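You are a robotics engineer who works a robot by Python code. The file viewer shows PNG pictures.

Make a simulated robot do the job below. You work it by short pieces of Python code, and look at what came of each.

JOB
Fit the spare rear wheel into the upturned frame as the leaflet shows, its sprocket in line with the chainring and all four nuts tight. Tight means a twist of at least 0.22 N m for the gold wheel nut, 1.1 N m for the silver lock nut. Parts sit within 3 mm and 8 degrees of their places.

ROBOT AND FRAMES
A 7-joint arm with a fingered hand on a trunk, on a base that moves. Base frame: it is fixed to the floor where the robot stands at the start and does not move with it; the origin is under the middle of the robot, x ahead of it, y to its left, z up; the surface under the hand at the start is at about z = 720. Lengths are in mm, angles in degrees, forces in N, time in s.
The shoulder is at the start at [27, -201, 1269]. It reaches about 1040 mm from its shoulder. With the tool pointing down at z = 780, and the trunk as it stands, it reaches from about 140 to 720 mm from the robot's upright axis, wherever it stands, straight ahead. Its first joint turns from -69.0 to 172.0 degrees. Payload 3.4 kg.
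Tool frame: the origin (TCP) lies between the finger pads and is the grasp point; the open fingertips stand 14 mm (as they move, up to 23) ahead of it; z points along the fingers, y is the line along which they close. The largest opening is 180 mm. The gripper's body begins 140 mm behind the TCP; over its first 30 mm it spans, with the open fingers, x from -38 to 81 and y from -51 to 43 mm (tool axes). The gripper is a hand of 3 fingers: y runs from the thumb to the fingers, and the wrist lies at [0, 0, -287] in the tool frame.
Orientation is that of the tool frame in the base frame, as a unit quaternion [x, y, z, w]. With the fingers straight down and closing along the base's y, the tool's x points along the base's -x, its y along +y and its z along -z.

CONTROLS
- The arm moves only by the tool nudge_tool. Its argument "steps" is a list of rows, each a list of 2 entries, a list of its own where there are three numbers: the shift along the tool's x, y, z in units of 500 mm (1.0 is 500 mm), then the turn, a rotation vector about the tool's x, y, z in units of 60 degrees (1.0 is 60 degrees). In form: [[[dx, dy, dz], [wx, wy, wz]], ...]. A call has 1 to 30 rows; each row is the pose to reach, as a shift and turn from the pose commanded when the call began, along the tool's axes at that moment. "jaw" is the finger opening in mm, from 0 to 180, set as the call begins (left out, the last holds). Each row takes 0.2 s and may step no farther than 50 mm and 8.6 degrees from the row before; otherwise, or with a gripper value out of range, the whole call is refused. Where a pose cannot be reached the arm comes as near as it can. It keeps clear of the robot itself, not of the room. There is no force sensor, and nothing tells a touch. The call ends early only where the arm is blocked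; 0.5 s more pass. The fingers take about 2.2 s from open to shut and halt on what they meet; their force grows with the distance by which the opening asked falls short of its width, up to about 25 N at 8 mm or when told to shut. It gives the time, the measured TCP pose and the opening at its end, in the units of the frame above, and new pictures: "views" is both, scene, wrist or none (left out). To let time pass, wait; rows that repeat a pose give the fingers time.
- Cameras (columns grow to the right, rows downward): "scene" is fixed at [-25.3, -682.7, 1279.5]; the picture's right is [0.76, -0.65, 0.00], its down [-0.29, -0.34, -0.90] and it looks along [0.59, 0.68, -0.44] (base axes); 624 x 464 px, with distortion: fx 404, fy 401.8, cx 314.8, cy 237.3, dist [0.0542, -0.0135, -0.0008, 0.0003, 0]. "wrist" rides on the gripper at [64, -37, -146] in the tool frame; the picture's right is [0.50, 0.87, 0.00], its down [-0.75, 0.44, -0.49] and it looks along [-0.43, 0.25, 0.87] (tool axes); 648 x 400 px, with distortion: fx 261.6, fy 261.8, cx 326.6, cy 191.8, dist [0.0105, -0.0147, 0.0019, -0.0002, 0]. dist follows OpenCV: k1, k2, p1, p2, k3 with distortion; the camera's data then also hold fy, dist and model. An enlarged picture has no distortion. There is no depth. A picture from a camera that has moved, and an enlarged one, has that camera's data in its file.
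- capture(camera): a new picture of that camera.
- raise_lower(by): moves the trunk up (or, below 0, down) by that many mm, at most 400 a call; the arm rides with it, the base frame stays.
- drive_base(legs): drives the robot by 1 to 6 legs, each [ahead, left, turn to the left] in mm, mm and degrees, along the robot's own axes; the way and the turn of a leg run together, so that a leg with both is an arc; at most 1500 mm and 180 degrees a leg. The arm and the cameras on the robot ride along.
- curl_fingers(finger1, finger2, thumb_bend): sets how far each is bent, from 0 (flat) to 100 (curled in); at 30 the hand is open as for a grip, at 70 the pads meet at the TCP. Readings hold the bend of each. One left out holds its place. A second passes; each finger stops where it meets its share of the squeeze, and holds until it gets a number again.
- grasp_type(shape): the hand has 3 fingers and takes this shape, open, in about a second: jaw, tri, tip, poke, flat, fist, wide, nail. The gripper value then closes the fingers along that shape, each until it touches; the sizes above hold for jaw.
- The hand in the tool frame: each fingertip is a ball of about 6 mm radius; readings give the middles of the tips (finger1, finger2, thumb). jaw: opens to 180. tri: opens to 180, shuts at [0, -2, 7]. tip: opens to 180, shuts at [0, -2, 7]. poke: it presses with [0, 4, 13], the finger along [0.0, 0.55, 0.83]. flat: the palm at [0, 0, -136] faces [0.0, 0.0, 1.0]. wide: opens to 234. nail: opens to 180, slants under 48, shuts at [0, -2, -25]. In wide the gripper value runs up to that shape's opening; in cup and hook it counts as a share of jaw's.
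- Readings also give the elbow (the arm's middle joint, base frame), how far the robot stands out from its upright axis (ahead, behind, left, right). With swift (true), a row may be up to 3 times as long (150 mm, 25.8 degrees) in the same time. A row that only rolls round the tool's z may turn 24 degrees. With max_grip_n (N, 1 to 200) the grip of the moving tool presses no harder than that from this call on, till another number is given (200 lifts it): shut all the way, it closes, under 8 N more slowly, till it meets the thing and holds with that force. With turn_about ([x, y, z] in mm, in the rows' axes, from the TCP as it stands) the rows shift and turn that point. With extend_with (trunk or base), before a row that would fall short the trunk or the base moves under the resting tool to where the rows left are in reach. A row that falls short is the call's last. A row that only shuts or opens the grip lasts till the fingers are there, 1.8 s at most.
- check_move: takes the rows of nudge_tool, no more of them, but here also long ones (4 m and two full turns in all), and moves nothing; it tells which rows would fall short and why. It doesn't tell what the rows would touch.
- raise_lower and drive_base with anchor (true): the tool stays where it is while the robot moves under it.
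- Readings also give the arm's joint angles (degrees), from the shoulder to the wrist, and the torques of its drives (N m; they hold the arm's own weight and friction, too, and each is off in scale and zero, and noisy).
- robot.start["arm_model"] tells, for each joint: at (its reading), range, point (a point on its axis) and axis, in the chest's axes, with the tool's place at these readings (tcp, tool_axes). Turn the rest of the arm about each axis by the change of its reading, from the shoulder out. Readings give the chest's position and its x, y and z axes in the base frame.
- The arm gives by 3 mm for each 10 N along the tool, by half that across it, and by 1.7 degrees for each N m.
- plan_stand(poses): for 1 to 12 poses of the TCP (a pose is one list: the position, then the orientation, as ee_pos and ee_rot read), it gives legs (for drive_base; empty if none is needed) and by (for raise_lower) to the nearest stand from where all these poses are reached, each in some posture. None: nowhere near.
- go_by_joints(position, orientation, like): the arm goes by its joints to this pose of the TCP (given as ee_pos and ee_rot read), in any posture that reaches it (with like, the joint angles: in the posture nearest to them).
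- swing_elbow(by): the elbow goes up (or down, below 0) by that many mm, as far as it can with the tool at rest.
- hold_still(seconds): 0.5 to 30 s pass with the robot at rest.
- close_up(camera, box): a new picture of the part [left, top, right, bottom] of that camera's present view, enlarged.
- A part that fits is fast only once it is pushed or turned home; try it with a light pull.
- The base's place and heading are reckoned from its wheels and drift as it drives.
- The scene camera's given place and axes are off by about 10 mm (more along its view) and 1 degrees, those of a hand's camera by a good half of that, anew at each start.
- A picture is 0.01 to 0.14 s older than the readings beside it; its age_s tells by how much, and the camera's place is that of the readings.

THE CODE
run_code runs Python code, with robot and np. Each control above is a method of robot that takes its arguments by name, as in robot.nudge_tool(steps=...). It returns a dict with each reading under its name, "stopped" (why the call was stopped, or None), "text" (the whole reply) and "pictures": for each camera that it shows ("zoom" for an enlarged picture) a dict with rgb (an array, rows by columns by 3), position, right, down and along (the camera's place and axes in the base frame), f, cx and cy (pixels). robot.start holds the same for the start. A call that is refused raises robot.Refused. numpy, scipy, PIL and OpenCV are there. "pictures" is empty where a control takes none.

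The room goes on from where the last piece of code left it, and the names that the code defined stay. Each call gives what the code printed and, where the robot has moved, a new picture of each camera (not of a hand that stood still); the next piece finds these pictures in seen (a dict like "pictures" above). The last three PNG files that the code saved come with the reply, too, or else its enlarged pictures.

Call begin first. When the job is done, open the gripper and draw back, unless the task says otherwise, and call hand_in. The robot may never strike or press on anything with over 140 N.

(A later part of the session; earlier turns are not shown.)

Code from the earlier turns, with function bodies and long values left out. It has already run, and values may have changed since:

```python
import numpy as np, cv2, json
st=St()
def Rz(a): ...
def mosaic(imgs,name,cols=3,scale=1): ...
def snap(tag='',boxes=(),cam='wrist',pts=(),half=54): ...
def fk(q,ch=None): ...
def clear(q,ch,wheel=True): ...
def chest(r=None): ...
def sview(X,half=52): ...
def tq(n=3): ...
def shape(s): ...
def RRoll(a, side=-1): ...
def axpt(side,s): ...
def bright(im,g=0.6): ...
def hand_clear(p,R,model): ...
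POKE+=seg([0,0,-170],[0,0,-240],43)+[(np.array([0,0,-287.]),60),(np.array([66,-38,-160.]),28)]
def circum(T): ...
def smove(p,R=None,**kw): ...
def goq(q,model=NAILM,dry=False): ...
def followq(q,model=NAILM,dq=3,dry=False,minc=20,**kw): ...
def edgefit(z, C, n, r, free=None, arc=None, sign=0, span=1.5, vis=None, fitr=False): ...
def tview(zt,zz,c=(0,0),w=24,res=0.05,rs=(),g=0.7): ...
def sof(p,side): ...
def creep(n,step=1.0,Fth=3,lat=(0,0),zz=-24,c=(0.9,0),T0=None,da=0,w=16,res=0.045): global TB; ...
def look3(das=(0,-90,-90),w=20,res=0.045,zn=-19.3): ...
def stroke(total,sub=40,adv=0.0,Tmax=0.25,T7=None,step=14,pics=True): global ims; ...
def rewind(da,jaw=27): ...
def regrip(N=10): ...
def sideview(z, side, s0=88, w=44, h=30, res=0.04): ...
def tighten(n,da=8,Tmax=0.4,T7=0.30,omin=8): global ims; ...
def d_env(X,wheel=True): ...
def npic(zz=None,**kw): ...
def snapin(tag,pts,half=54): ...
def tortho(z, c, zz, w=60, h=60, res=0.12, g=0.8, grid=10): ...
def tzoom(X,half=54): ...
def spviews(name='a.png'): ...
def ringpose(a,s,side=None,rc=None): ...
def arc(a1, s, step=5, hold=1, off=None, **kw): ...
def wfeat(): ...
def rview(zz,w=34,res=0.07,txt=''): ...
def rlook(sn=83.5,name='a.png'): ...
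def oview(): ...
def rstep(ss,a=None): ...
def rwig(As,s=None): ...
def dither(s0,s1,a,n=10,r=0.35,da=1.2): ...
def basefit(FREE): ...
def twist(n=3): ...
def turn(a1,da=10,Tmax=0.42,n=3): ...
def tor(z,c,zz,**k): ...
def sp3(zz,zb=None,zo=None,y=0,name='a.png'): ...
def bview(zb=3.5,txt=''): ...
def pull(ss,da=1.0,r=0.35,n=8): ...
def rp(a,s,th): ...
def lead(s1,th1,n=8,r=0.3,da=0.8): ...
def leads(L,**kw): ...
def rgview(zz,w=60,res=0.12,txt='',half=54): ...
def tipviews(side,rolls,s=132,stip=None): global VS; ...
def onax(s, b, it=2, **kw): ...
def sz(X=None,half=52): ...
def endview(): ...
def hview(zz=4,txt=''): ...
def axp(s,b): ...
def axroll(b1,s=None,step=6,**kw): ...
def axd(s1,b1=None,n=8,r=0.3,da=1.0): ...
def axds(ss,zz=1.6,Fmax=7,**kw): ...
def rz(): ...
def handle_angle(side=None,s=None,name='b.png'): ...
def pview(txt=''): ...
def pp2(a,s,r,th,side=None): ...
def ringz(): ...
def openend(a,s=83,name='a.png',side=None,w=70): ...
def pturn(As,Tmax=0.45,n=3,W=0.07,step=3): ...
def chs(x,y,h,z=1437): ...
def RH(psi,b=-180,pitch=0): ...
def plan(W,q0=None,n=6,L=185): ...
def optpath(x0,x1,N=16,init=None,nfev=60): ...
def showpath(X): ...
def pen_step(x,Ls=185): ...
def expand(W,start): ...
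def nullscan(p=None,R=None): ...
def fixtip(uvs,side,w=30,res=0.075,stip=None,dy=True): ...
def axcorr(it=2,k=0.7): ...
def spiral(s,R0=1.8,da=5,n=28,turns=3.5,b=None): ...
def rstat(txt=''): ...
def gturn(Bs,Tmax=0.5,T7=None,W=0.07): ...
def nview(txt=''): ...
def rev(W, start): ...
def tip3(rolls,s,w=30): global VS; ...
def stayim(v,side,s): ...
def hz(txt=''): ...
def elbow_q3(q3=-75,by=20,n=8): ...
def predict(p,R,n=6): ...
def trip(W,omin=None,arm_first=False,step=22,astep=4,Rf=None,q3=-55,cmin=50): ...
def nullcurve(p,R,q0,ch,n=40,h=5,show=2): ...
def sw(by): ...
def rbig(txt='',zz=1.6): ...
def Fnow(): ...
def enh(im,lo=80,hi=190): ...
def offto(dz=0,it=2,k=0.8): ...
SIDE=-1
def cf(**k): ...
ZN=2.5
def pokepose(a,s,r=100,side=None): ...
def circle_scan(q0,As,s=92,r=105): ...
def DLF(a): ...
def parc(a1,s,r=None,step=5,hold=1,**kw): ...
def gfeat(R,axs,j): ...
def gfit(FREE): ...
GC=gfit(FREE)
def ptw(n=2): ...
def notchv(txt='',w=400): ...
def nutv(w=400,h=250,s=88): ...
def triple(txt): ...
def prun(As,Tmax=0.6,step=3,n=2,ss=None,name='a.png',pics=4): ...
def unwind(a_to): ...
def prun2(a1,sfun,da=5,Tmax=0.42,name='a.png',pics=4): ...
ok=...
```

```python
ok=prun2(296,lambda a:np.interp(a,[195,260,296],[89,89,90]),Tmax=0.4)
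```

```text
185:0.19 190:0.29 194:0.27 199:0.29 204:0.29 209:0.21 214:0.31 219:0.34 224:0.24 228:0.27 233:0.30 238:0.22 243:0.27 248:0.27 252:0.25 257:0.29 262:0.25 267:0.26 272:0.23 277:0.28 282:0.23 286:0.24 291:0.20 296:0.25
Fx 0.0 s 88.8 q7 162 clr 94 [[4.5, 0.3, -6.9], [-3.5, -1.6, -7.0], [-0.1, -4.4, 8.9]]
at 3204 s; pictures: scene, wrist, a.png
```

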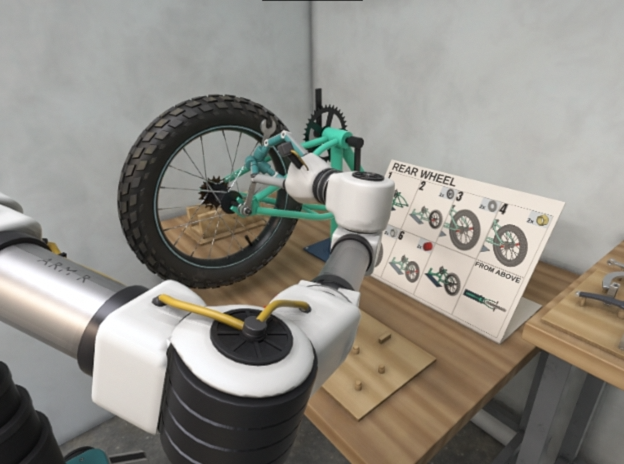

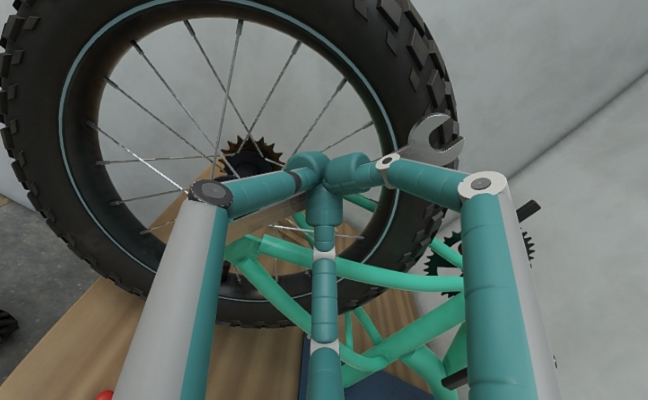

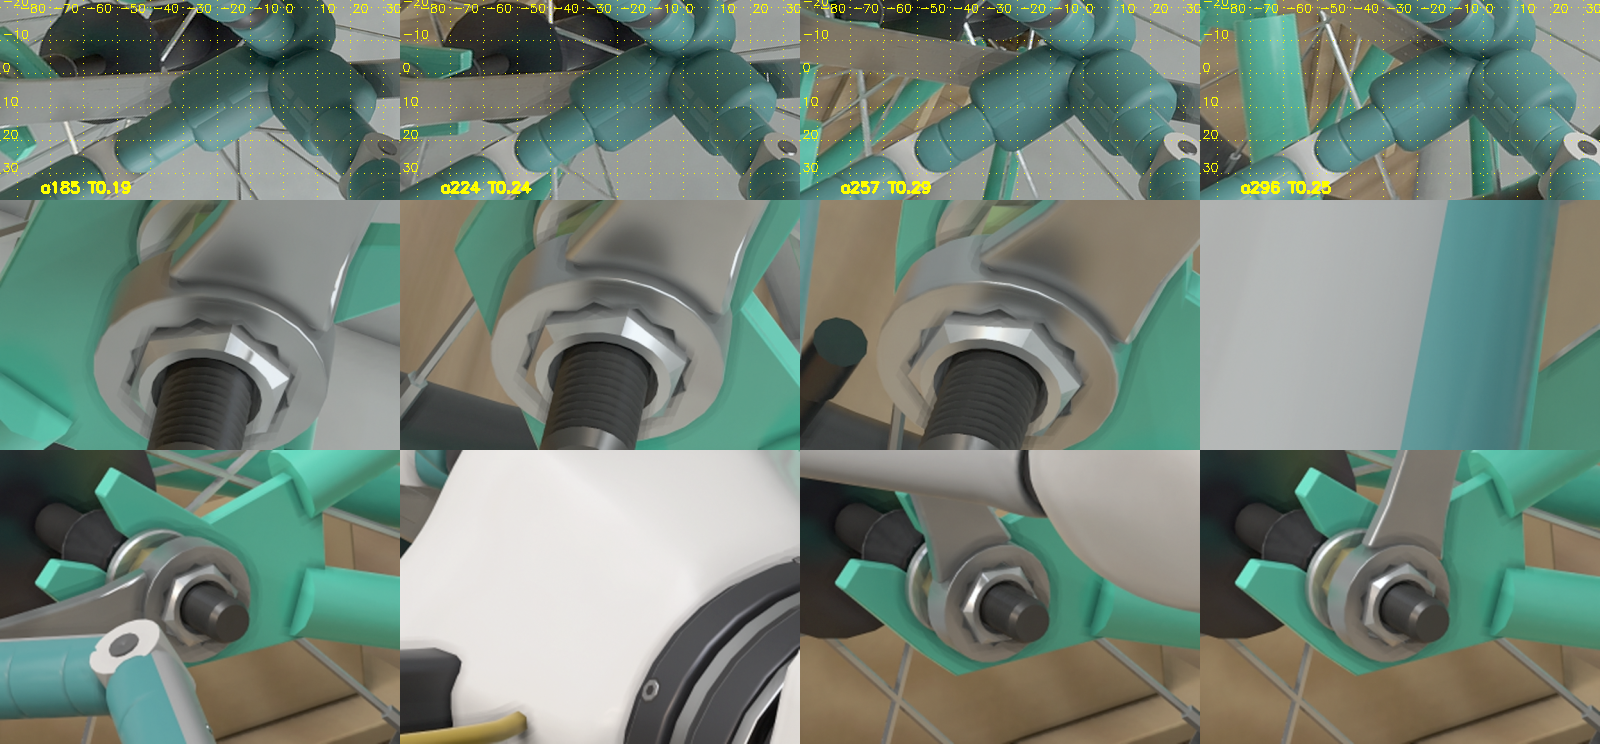

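```python
unwind(-82); shape('poke'); cf(finger1=81,finger2=81); cf(finger1=81,finger2=81)
openend(-68,91.5,'b.png')
parc(-77,100); parc(-75,89.3,hold=1); parc(-66,89.3,step=2.5)
ok=prun2(-25,lambda a:np.interp(a,[-55,-24],[89.3,95.2]),da=4,Tmax=0.38)
```

```text
[  34.   46.  -17.   99.  -44.   73. -151.]
{'finger1': 81, 'finger2': 81} [[4.7, 0.8, -19.1], [-3.6, 1.3, -19.5], [0.3, 0.8, 8.6]] [74.0, 74.0, 70.0]
{'finger1': 81, 'finger2': 81} [[5.0, 0.3, -6.9], [-4.2, 0.4, -6.8], [0.0, -2.9, 9.1]] [72.0, 73.0, 70.0]
shift per mm deeper [0.1 0.5]
shift per mm deeper [0.  0.7]
-62:0.15 -59:0.22 -55:0.24 -51:0.21 -47:0.14 -44:0.17 -40:0.17 -36:0.17 -32:0.19 -29:0.22 -25:0.23
Fx 0.6 s 93.8 q7 -107 clr 113 [[5.3, -1.1, -7.1], [-4.2, 0.4, -6.8], [0.5, -3.8, 8.8]]
at 3238 s; pictures: scene, wrist, b.png, a.png
```

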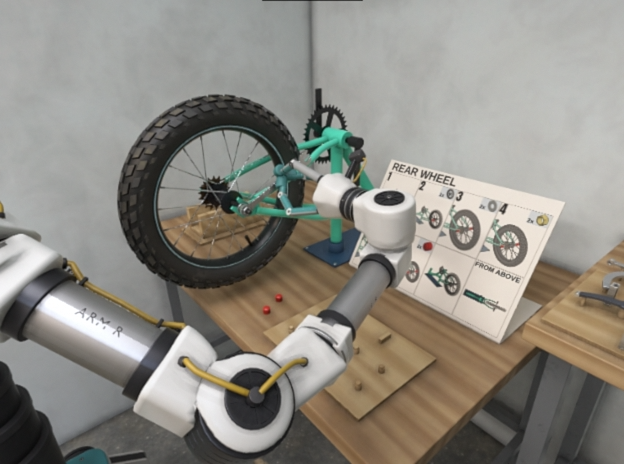

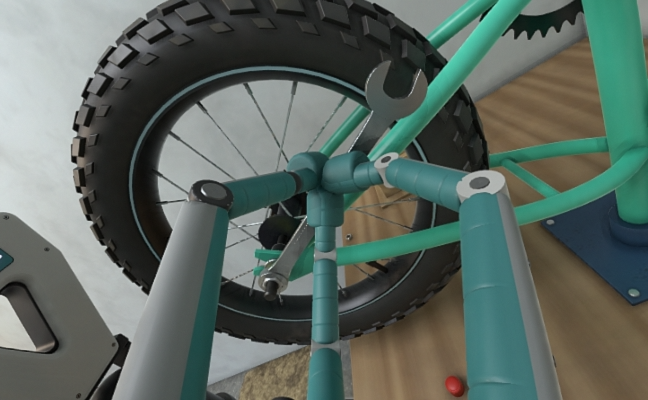

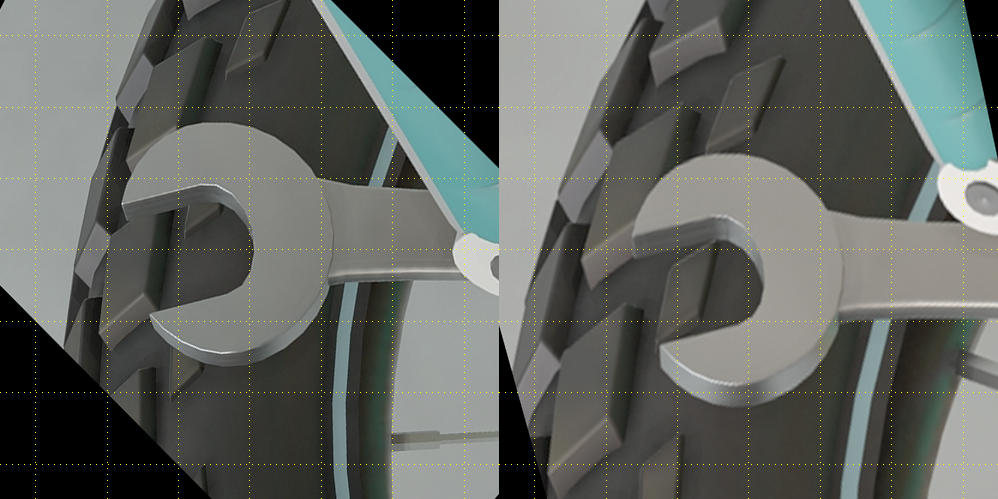

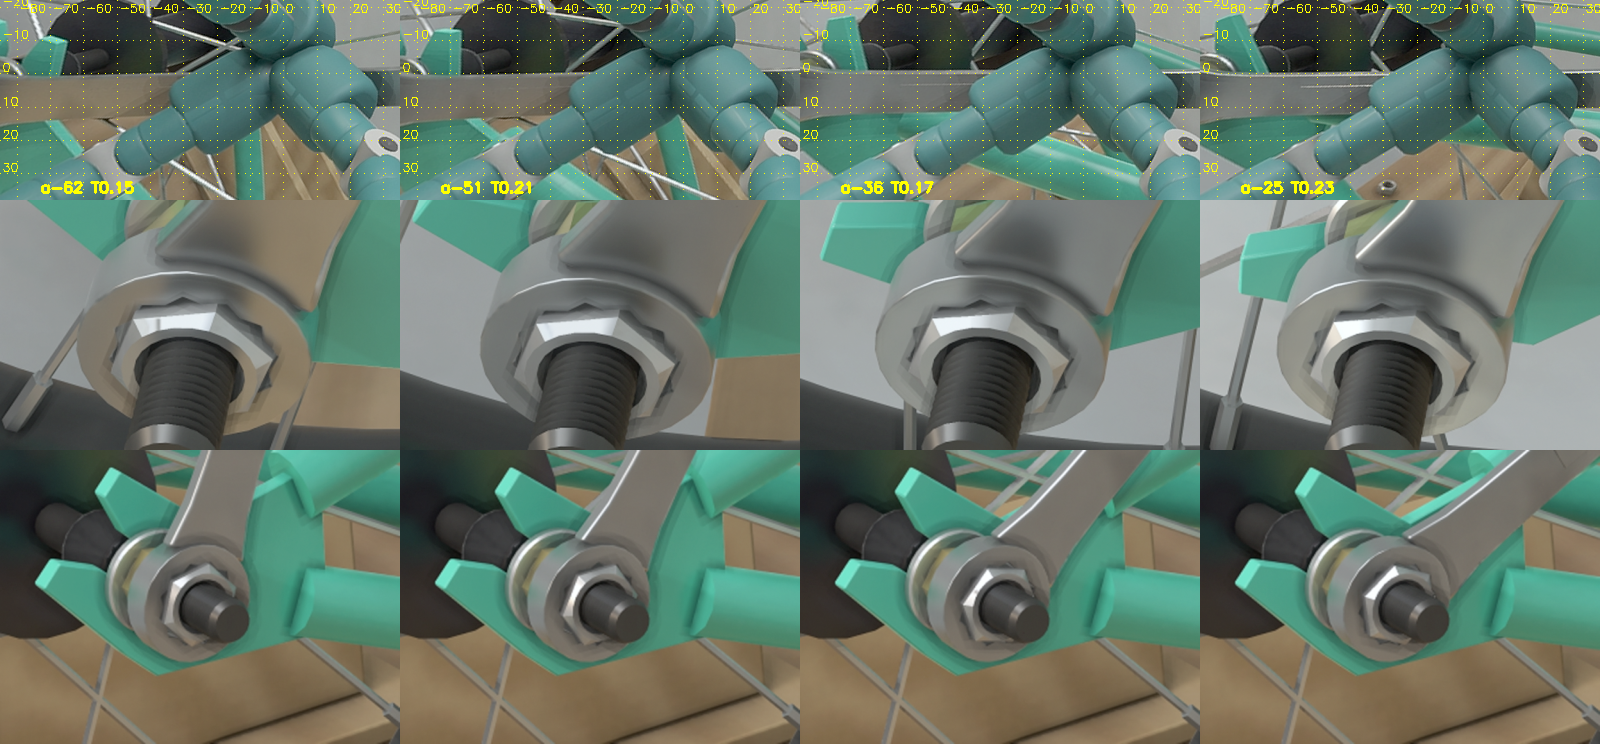

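```python
ok=prun2(50,lambda a:np.interp(a,[-25,35,55],[95.4,95,90.5]),da=4,Tmax=0.38,name='b.png')
if ok: ok=prun2(180,lambda a:np.interp(a,[50,70,180],[91.5,88.6,88.3]),da=4,Tmax=0.4)
```

```text
-21:0.20 -17:0.16 -13:0.16 -9:0.23 -5:0.20 -1:0.21 3:0.28 7:0.21 11:0.24 14:0.24 18:0.22 22:0.20 26:0.26 30:0.24 34:0.26 38:0.28 42:0.27 46:0.26 50:0.25
Fx 0.4 s 92.9 q7 -53 clr 113 [[5.3, -1.1, -7.1], [-4.2, 0.4, -6.8], [0.5, -3.8, 8.8]] 
54:0.25 58:0.25 62:0.22 66:0.24 70:0.28 74:0.26 78:0.25 82:0.22 85:0.19 89:0.21 93:0.22 97:0.21 101:0.26 105:0.25 109:0.27 113:0.20 117:0.18 121:0.19 125:0.20 129:0.20 133:0.24 137:0.19 141:0.25 145:0.20 148:0.14 152:0.23 156:0.17 160:0.13 164:0.25 168:0.20 172:0.18 176:0.17 180:0.19
Fx 0.4 s 89.9 q7 60 clr 40 [[3.3, -1.1, -7.2], [-4.2, 0.4, -6.8], [0.1, -5.6, 9.0]]
at 3284 s; pictures: scene, wrist, b.png, a.png
```

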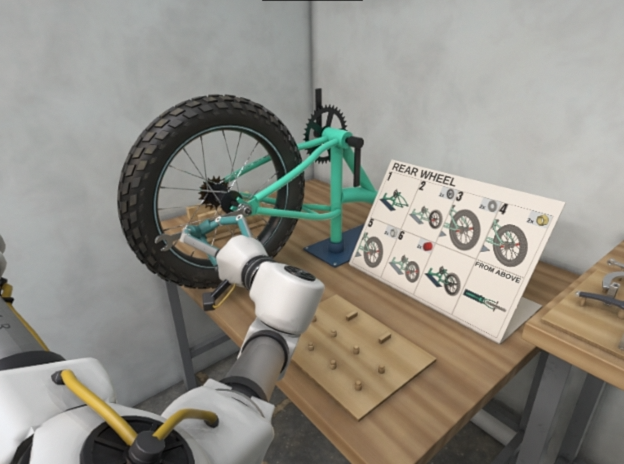

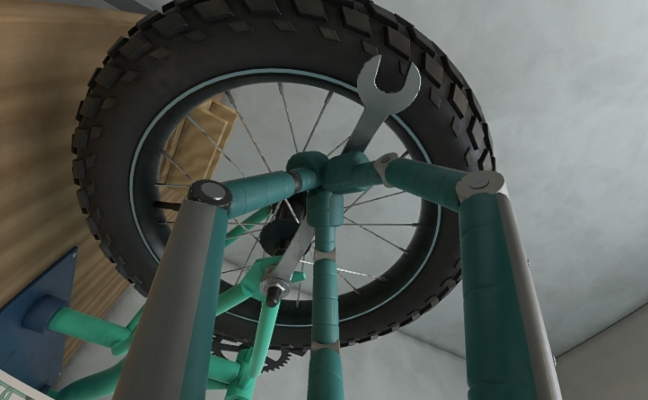

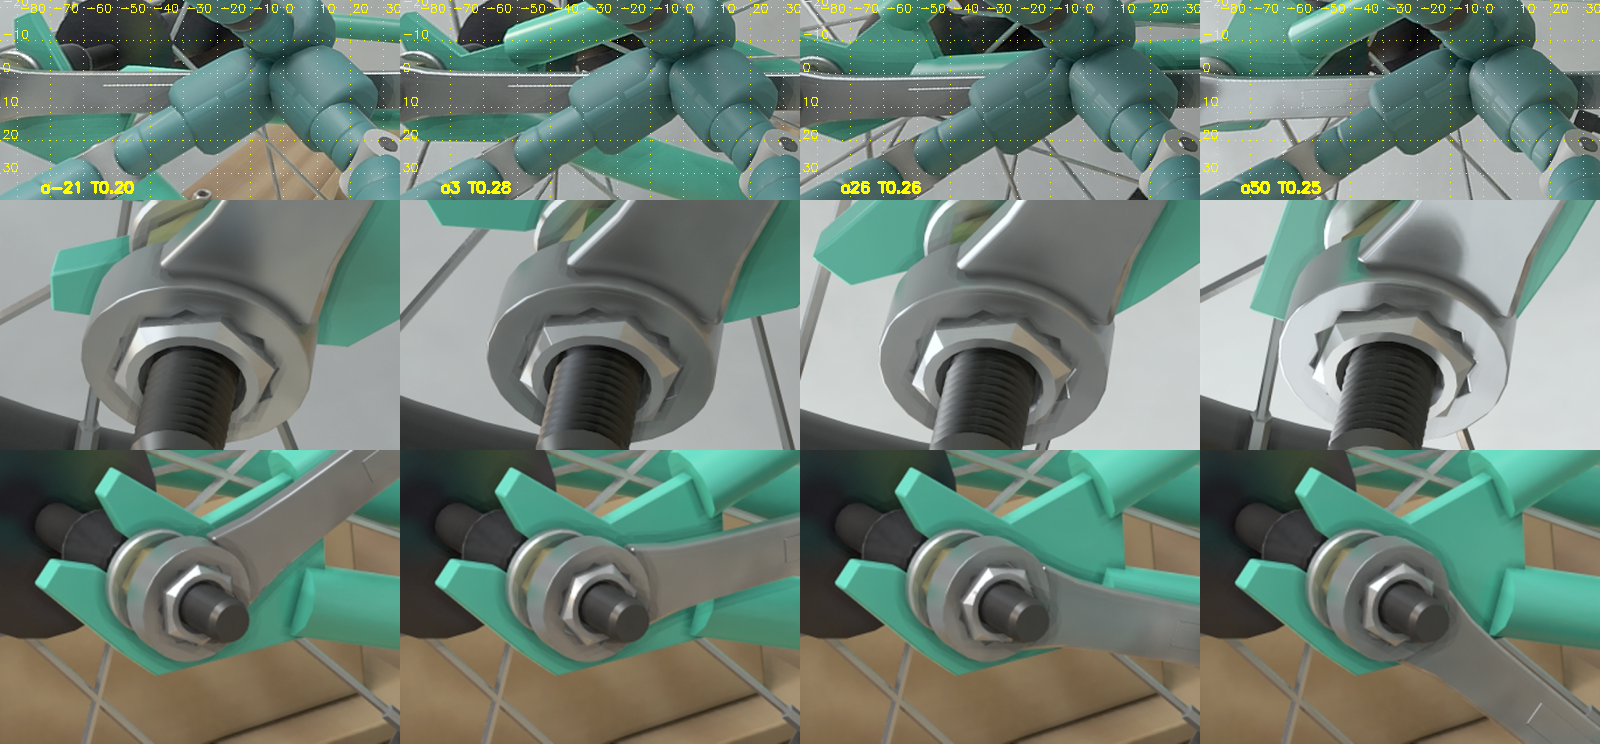

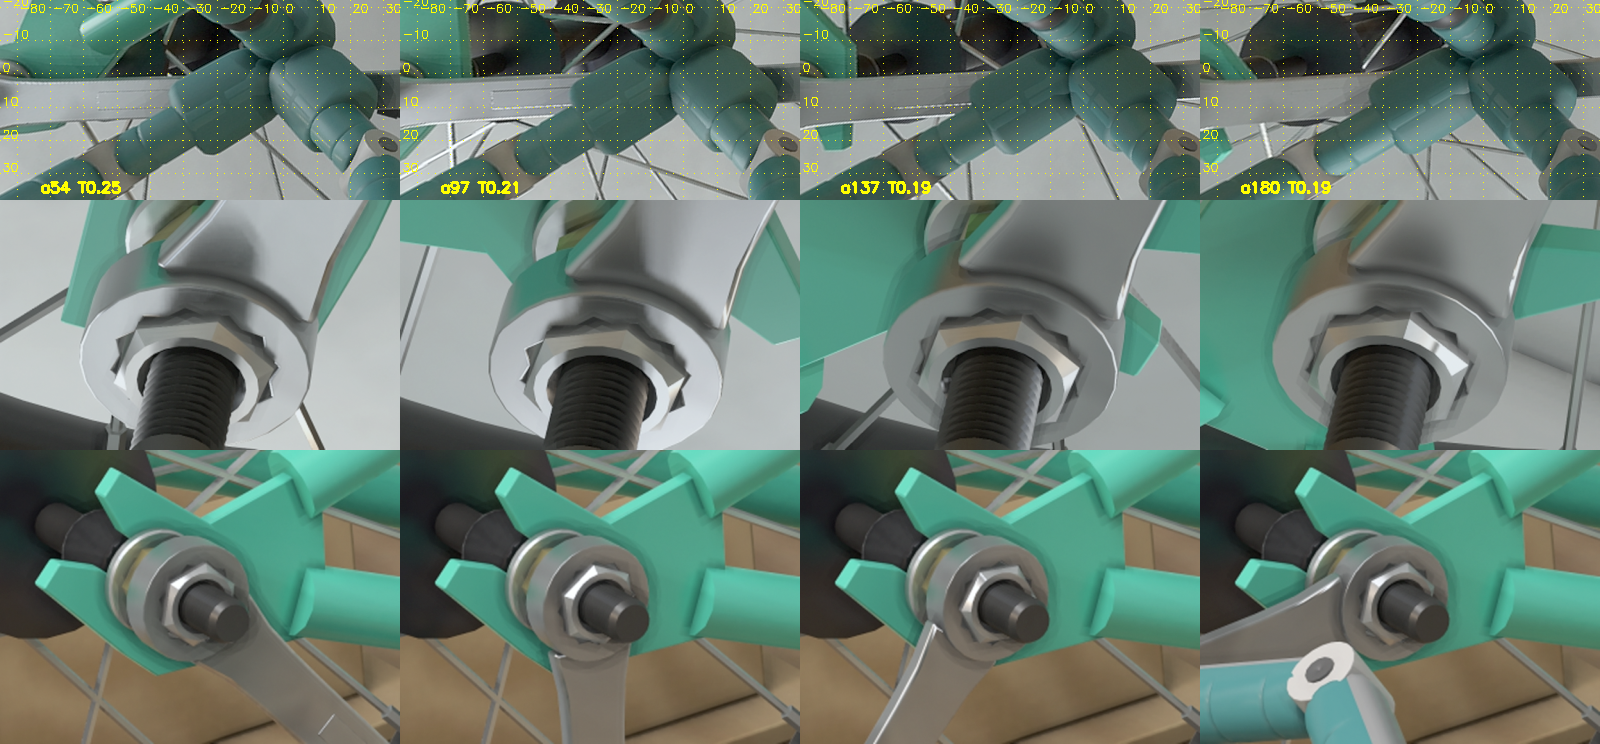

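```python
ok=prun2(296,lambda a:np.interp(a,[195,260,296],[88.2,88.2,89.2]),da=4,Tmax=0.42)
```

```text
184:0.22 188:0.17 192:0.24 196:0.18 200:0.24 204:0.23 208:0.26 212:0.26 216:0.26 220:0.29 224:0.18 228:0.27 232:0.22 236:0.29 240:0.25 244:0.26 248:0.22 252:0.32 256:0.19 260:0.23 264:0.26 268:0.29 272:0.23 276:0.24 280:0.24 284:0.21 288:0.21 292:0.23 296:0.28
Fx -1.2 s 89.2 q7 160 clr 93 [[3.3, -1.1, -7.2], [-4.2, 0.4, -6.8], [0.3, -4.3, 8.6]]
at 3309 s; pictures: scene, wrist, a.png
```

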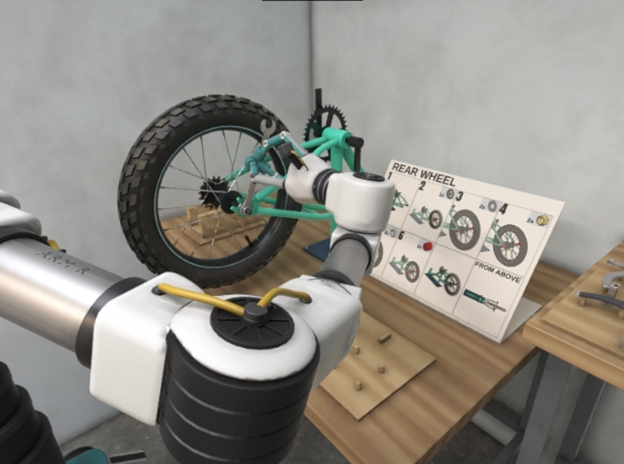

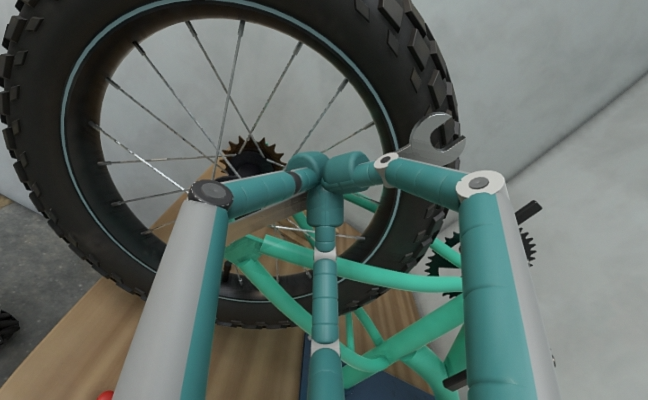

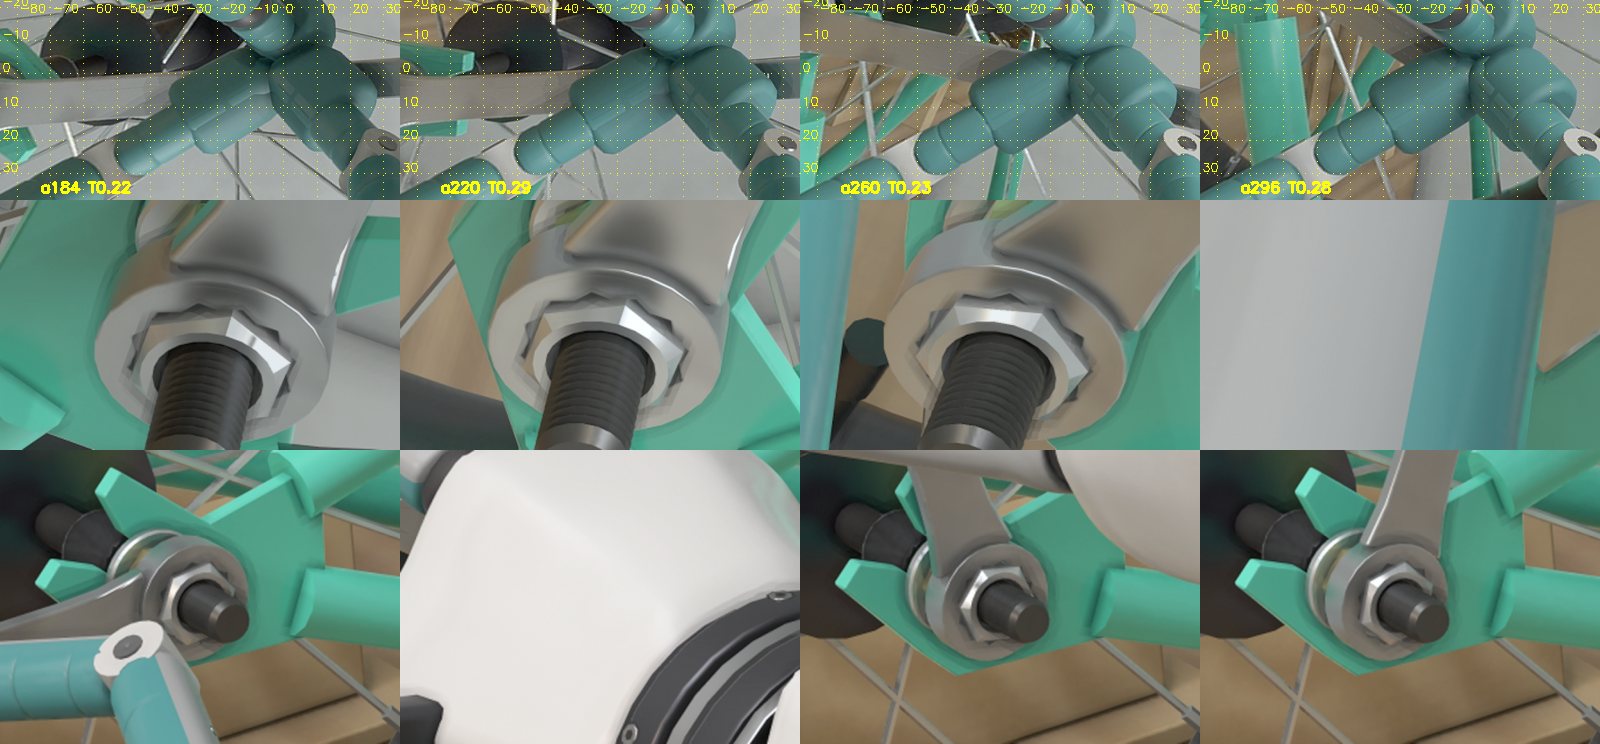

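```python
parc(st.a-9,st.s,step=3); parc(st.a,125,hold=0)
parc(200,122,step=8,hold=0); parc(110,105,step=8,hold=2); v1=snap('g',pts=[axpt(-1,88)],half=30)
parc(90,110,step=8,hold=0); parc(-10,125,step=8,hold=0); parc(-82,125,step=8,hold=2); v2=snap('g',pts=[axpt(-1,88)],half=30)
c=sview(axpt(-1,88),14)
mosaic([sideview(v1['zc'][0],-1,88,44,30,0.06),sideview(c,-1,88,44,30,0.06)],'a.png',2,1)
mosaic([bright(v1['z'][0]['rgb'],0.7),bright(v2['z'][0]['rgb'],0.7)],'b.png',2,1)
```

```text
at 3325 s; pictures: scene, wrist, a.png, b.png
```

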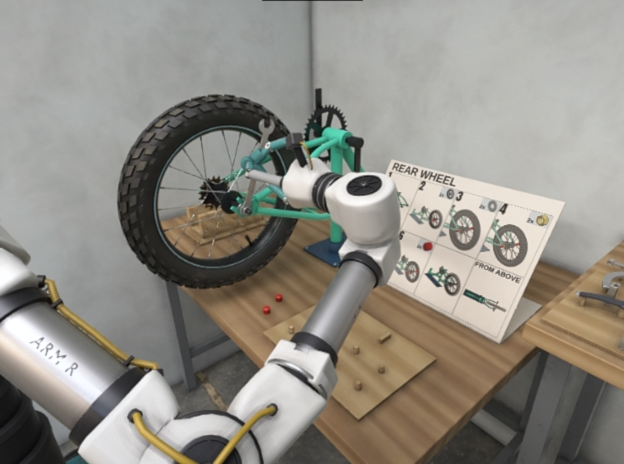

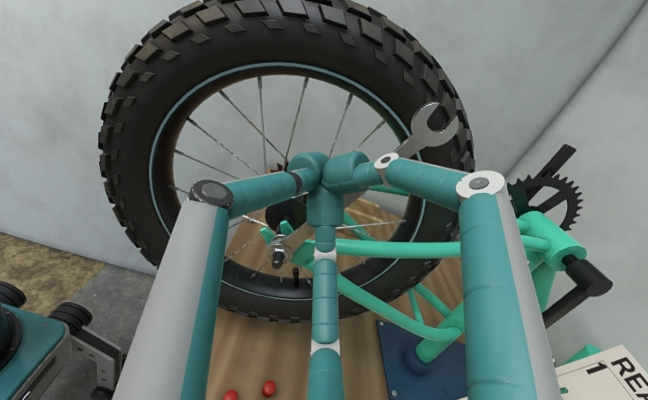

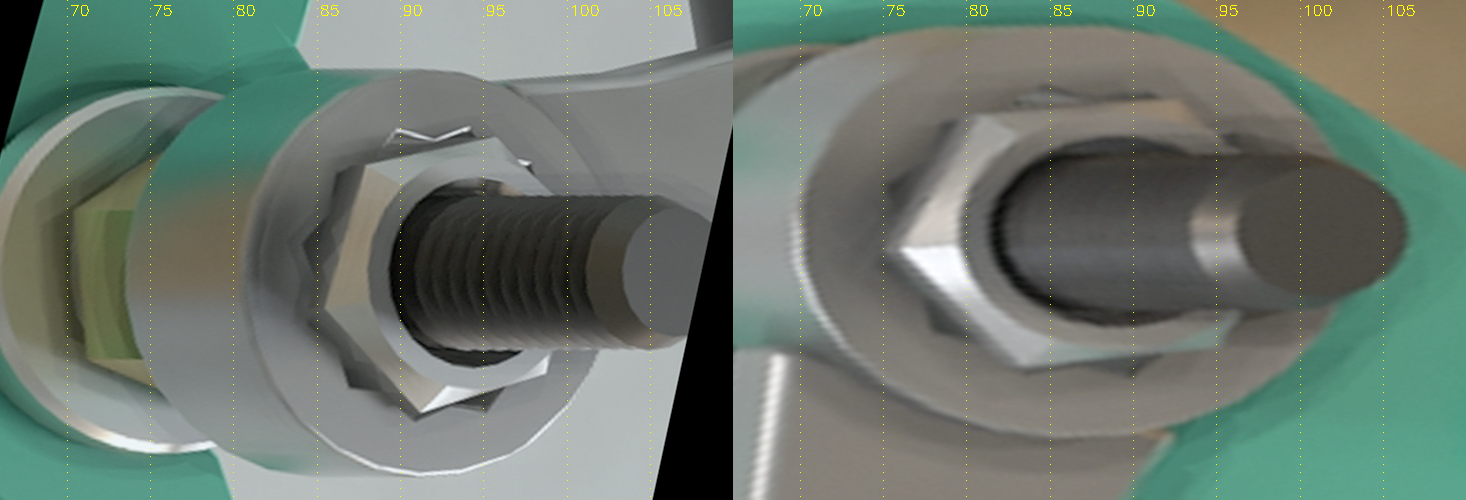

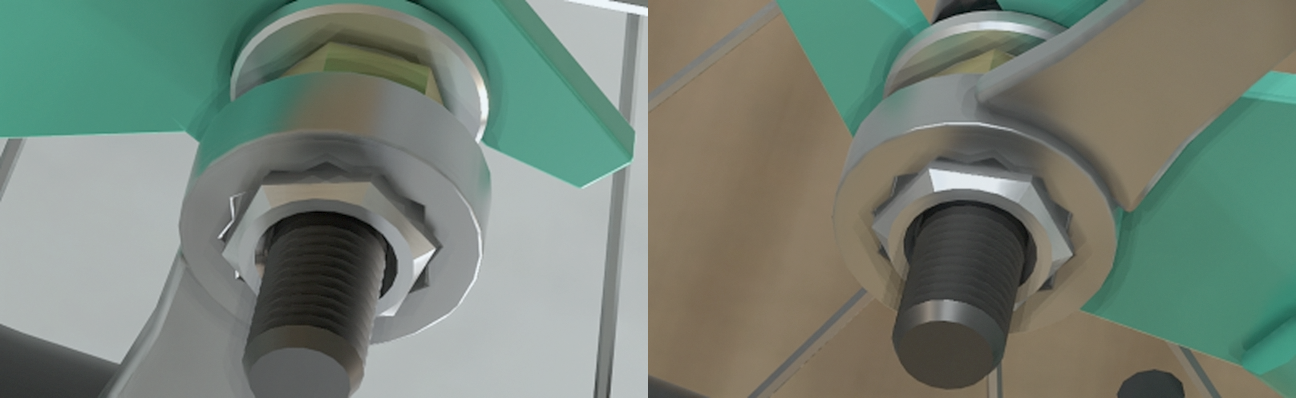

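```python
shape('poke'); cf(finger1=81,finger2=81); cf(finger1=81,finger2=81)
parc(-77,100); parc(-75,88.3,hold=1); parc(-66,88.3,step=2.5)
ok=prun2(-25,lambda a:np.interp(a,[-55,-24],[88.3,95]),da=4,Tmax=0.38,name='b.png')
if ok: ok=prun2(50,lambda a:np.interp(a,[-25,35,55],[95.2,94.8,89.5]),da=4,Tmax=0.38)
```

```text
{'finger1': 81, 'finger2': 81} [[3.6, 0.0, -19.9], [-5.2, 2.0, -19.1], [-0.2, -0.2, 7.2]] [74.0, 74.0, 70.0]
{'finger1': 81, 'finger2': 81} [[4.9, 0.0, -6.8], [-4.1, 2.1, -7.0], [0.1, -2.9, 9.3]] [73.0, 72.0, 70.0]
-62:0.21 -59:0.20 -55:0.20 -51:0.23 -47:0.17 -44:0.20 -40:0.22 -36:0.23 -32:0.14 -29:0.25 -25:0.23
Fx -0.2 s 95.0 q7 -110 clr 114 [[4.0, -0.6, -6.9], [-4.6, 0.4, -7.5], [-0.4, -3.8, 8.9]] 
-21:0.25 -17:0.22 -13:0.28 -9:0.21 -5:0.22 -1:0.22 3:0.22 7:0.21 11:0.25 14:0.23 18:0.24 22:0.23 26:0.23 30:0.27 34:0.23 38:0.24 42:0.25 46:0.28 50:0.30
Fx 0.1 s 92.0 q7 -56 clr 110 [[4.0, -0.6, -6.9], [-4.5, -0.3, -7.7], [0.5, -3.1, 8.6]]
at 3360 s; pictures: scene, wrist, b.png, a.png
```

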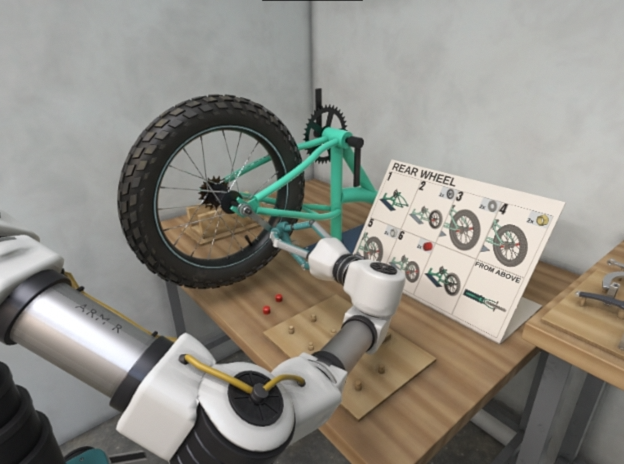

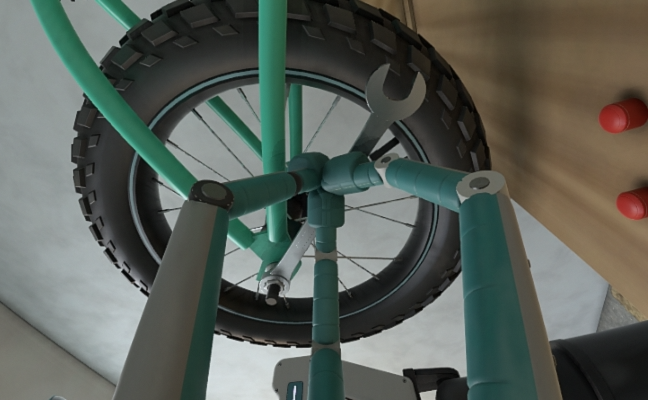

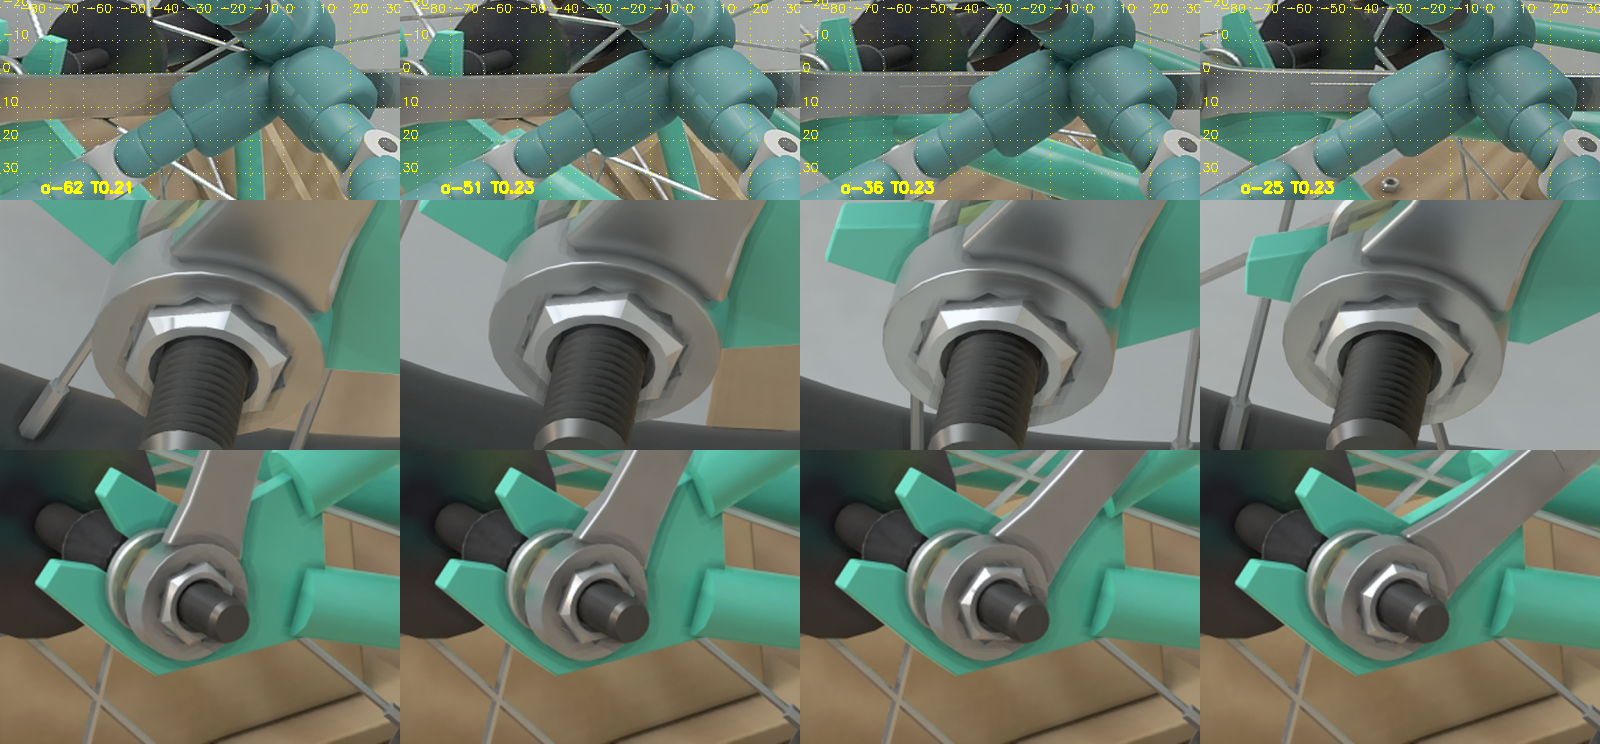

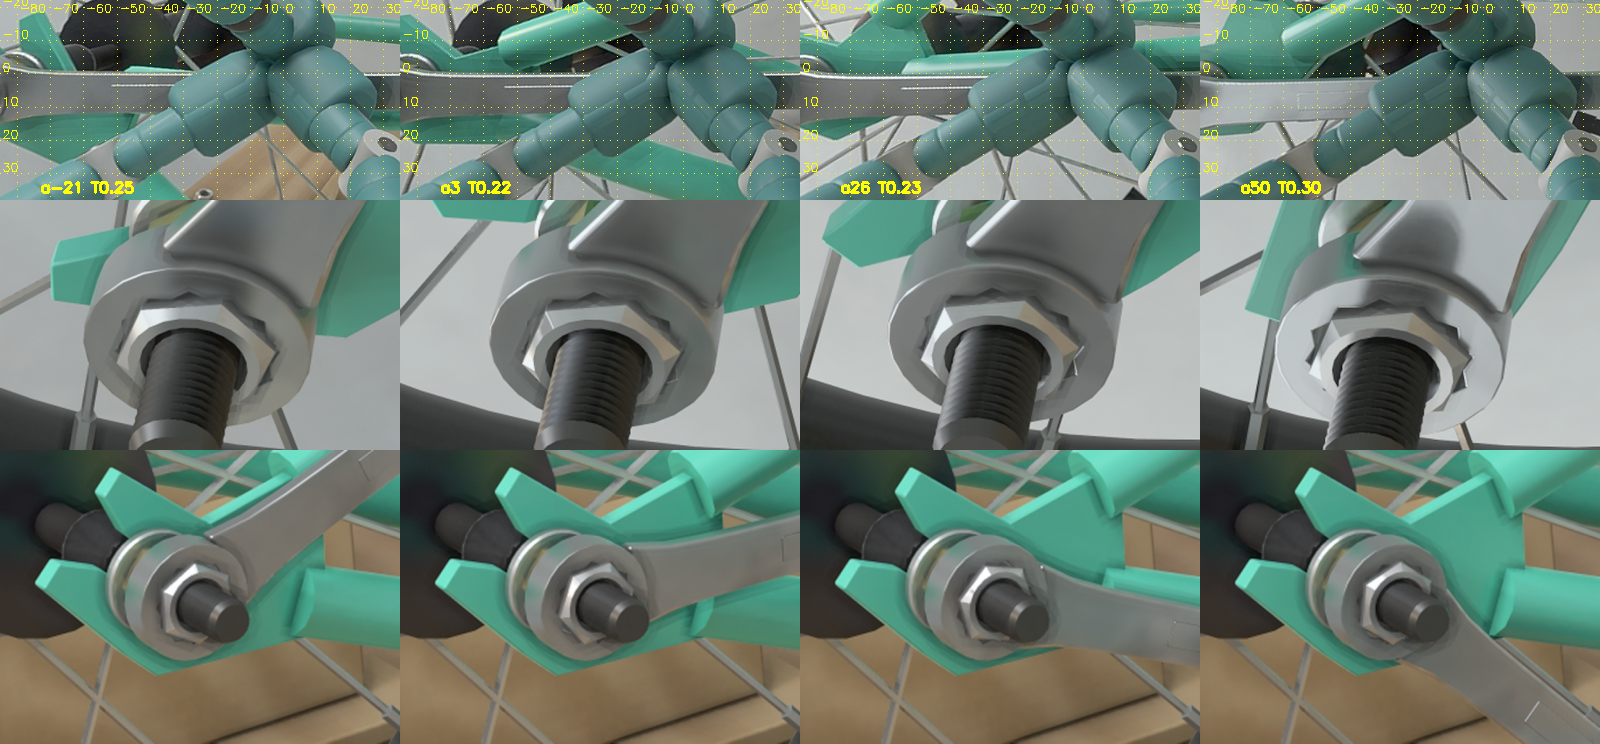

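```python
ok=prun2(180,lambda a:np.interp(a,[50,70,180],[90.5,87.6,87.3]),da=4,Tmax=0.42)
```

```text
54:0.24 58:0.23 62:0.27 66:0.23 70:0.27 74:0.25 78:0.21 82:0.22 85:0.24 89:0.25 93:0.22 97:0.34 101:0.54
Fx 1.7 s 89.7 q7 -17 clr 91 [[4.0, -0.6, -6.9], [-3.9, -0.3, -7.0], [0.1, -6.6, 10.2]] STOP
at 3372 s; pictures: scene, wrist, a.png
```

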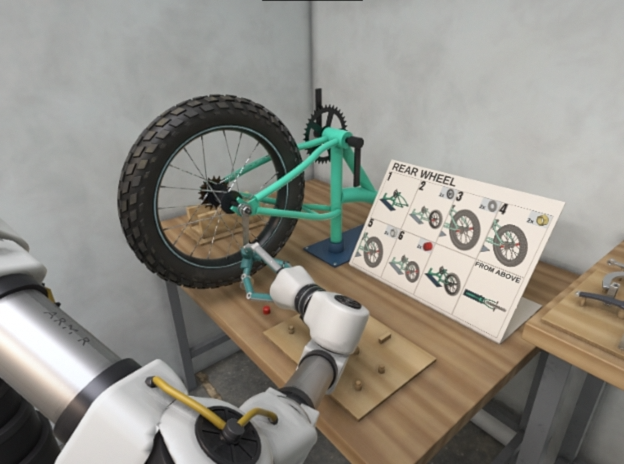

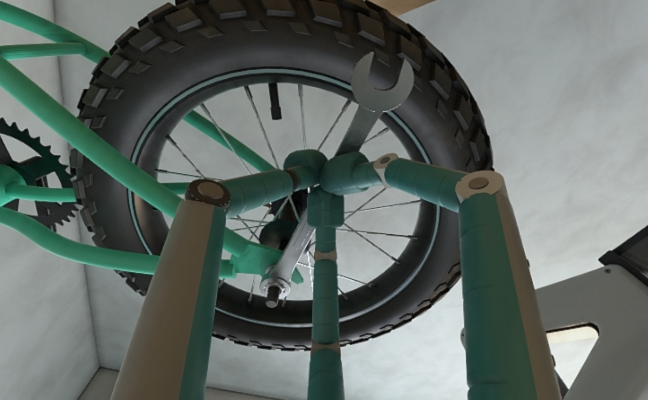

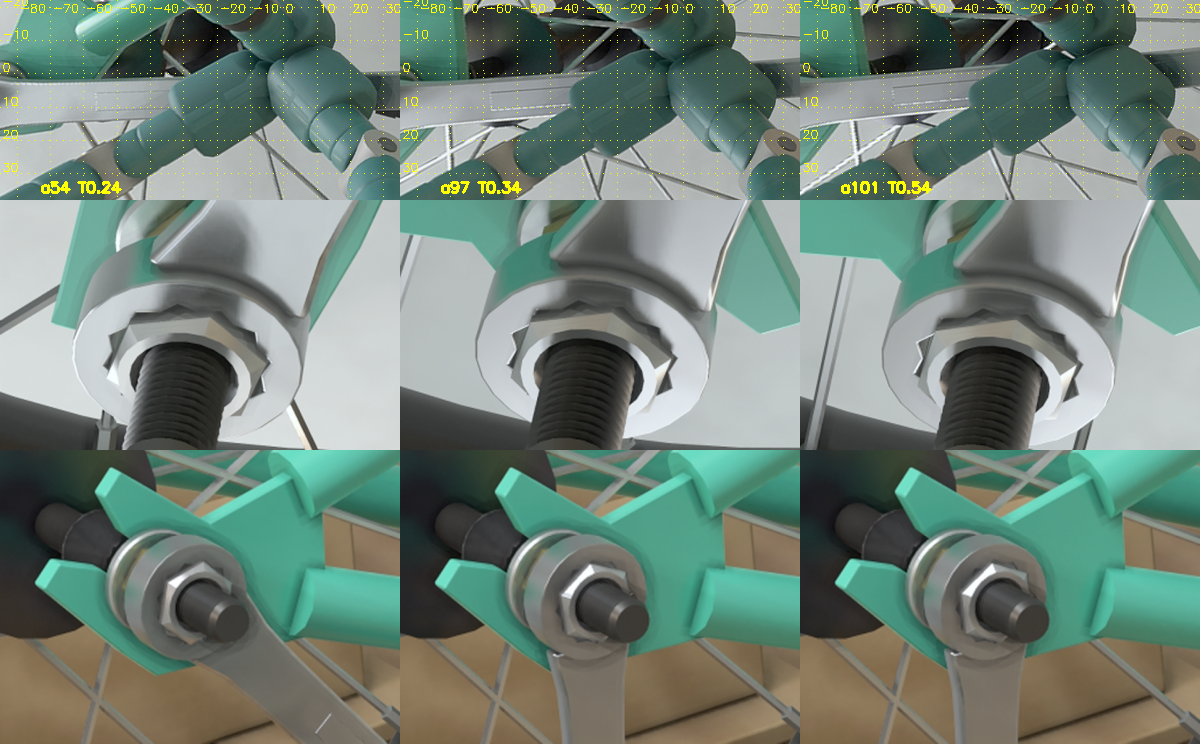

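```python
NP=np.array([0,3.0,2.5])
def pokepose(a,s,r=100,side=None):
    side=SIDE if side is None else side; R0=RRoll(a+180,side); R=R0@Rz(DLF(a))
    return axpt(side,s)+R0@np.array([r,-6,0])-R@NP+st.off,R
def ptw(n=2):
    T=tq(n)[4:]; pp,RR,pts,axs=fk(st.q,chest())
    T=T-np.array([gfeat(st.R,axs,j)@GC[j-4] for j in (4,5,6)])
    r=(pp+RR@NP-pts[5])/1000; R0=RR@Rz(-DLF(st.a))
    A=np.array([[axs[j]@np.cross(r,R0[:,0]),axs[j]@np.cross(r,R0[:,1]),axs[j]@R0[:,2]] for j in (4,5,6)])
    Fx,Fy,M=np.linalg.solve(A,T); gw=0.07*float(np.cross(-RRoll(st.a,SIDE)[:,0],[0,0,-1])@RRoll(st.a,SIDE)[:,2])
    return st.rr/1000*Fy+gw,Fx,Fy,M
parc(84,88,step=2.5,hold=2); print(np.round(ptw(),2)); parc(80,115,hold=2); shape('poke')
openend(92,90.5,'a.png')
# new notch geometry
p0,R0_=st.cp.copy(),st.cR.copy()
NP=np.array([0,-7.0,-9.0]); ZN=-9
DLF=lambda a:-10.
p,R=pokepose(76,125,124); print(p.round(0),hand_clear(p,R,POKE)); p,R=pokepose(95,86,124); print(p.round(0),hand_clear(p,R,POKE))
X=np.array([p+R@a for a,r in POKE]); rr=np.array([r for a,r in POKE]); i=np.argsort(X[:,2]-rr)[:4]; print(X[i].round(0),rr[i])
```

```text
[ 0.   0.5  0.2 -0. ]
shift per mm deeper [0.1 0.5]
shift per mm deeper [ 0.7 -0.6]
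[384. -45. 850.] {'tire': 88, 'table': 32, 'axle': 82, 'stays': 86, 'stand': 396}
[343.  -5. 847.] {'tire': 55, 'table': 37, 'axle': 68, 'stays': 77, 'stand': 361}
[[ 305.  -88.  768.]
 [ 384. -166.  785.]
 [ 305.  -88.  768.]
 [ 307.  -80.  773.]] [11 28  9  9]
at 3376 s; pictures: scene, wrist, a.png
```

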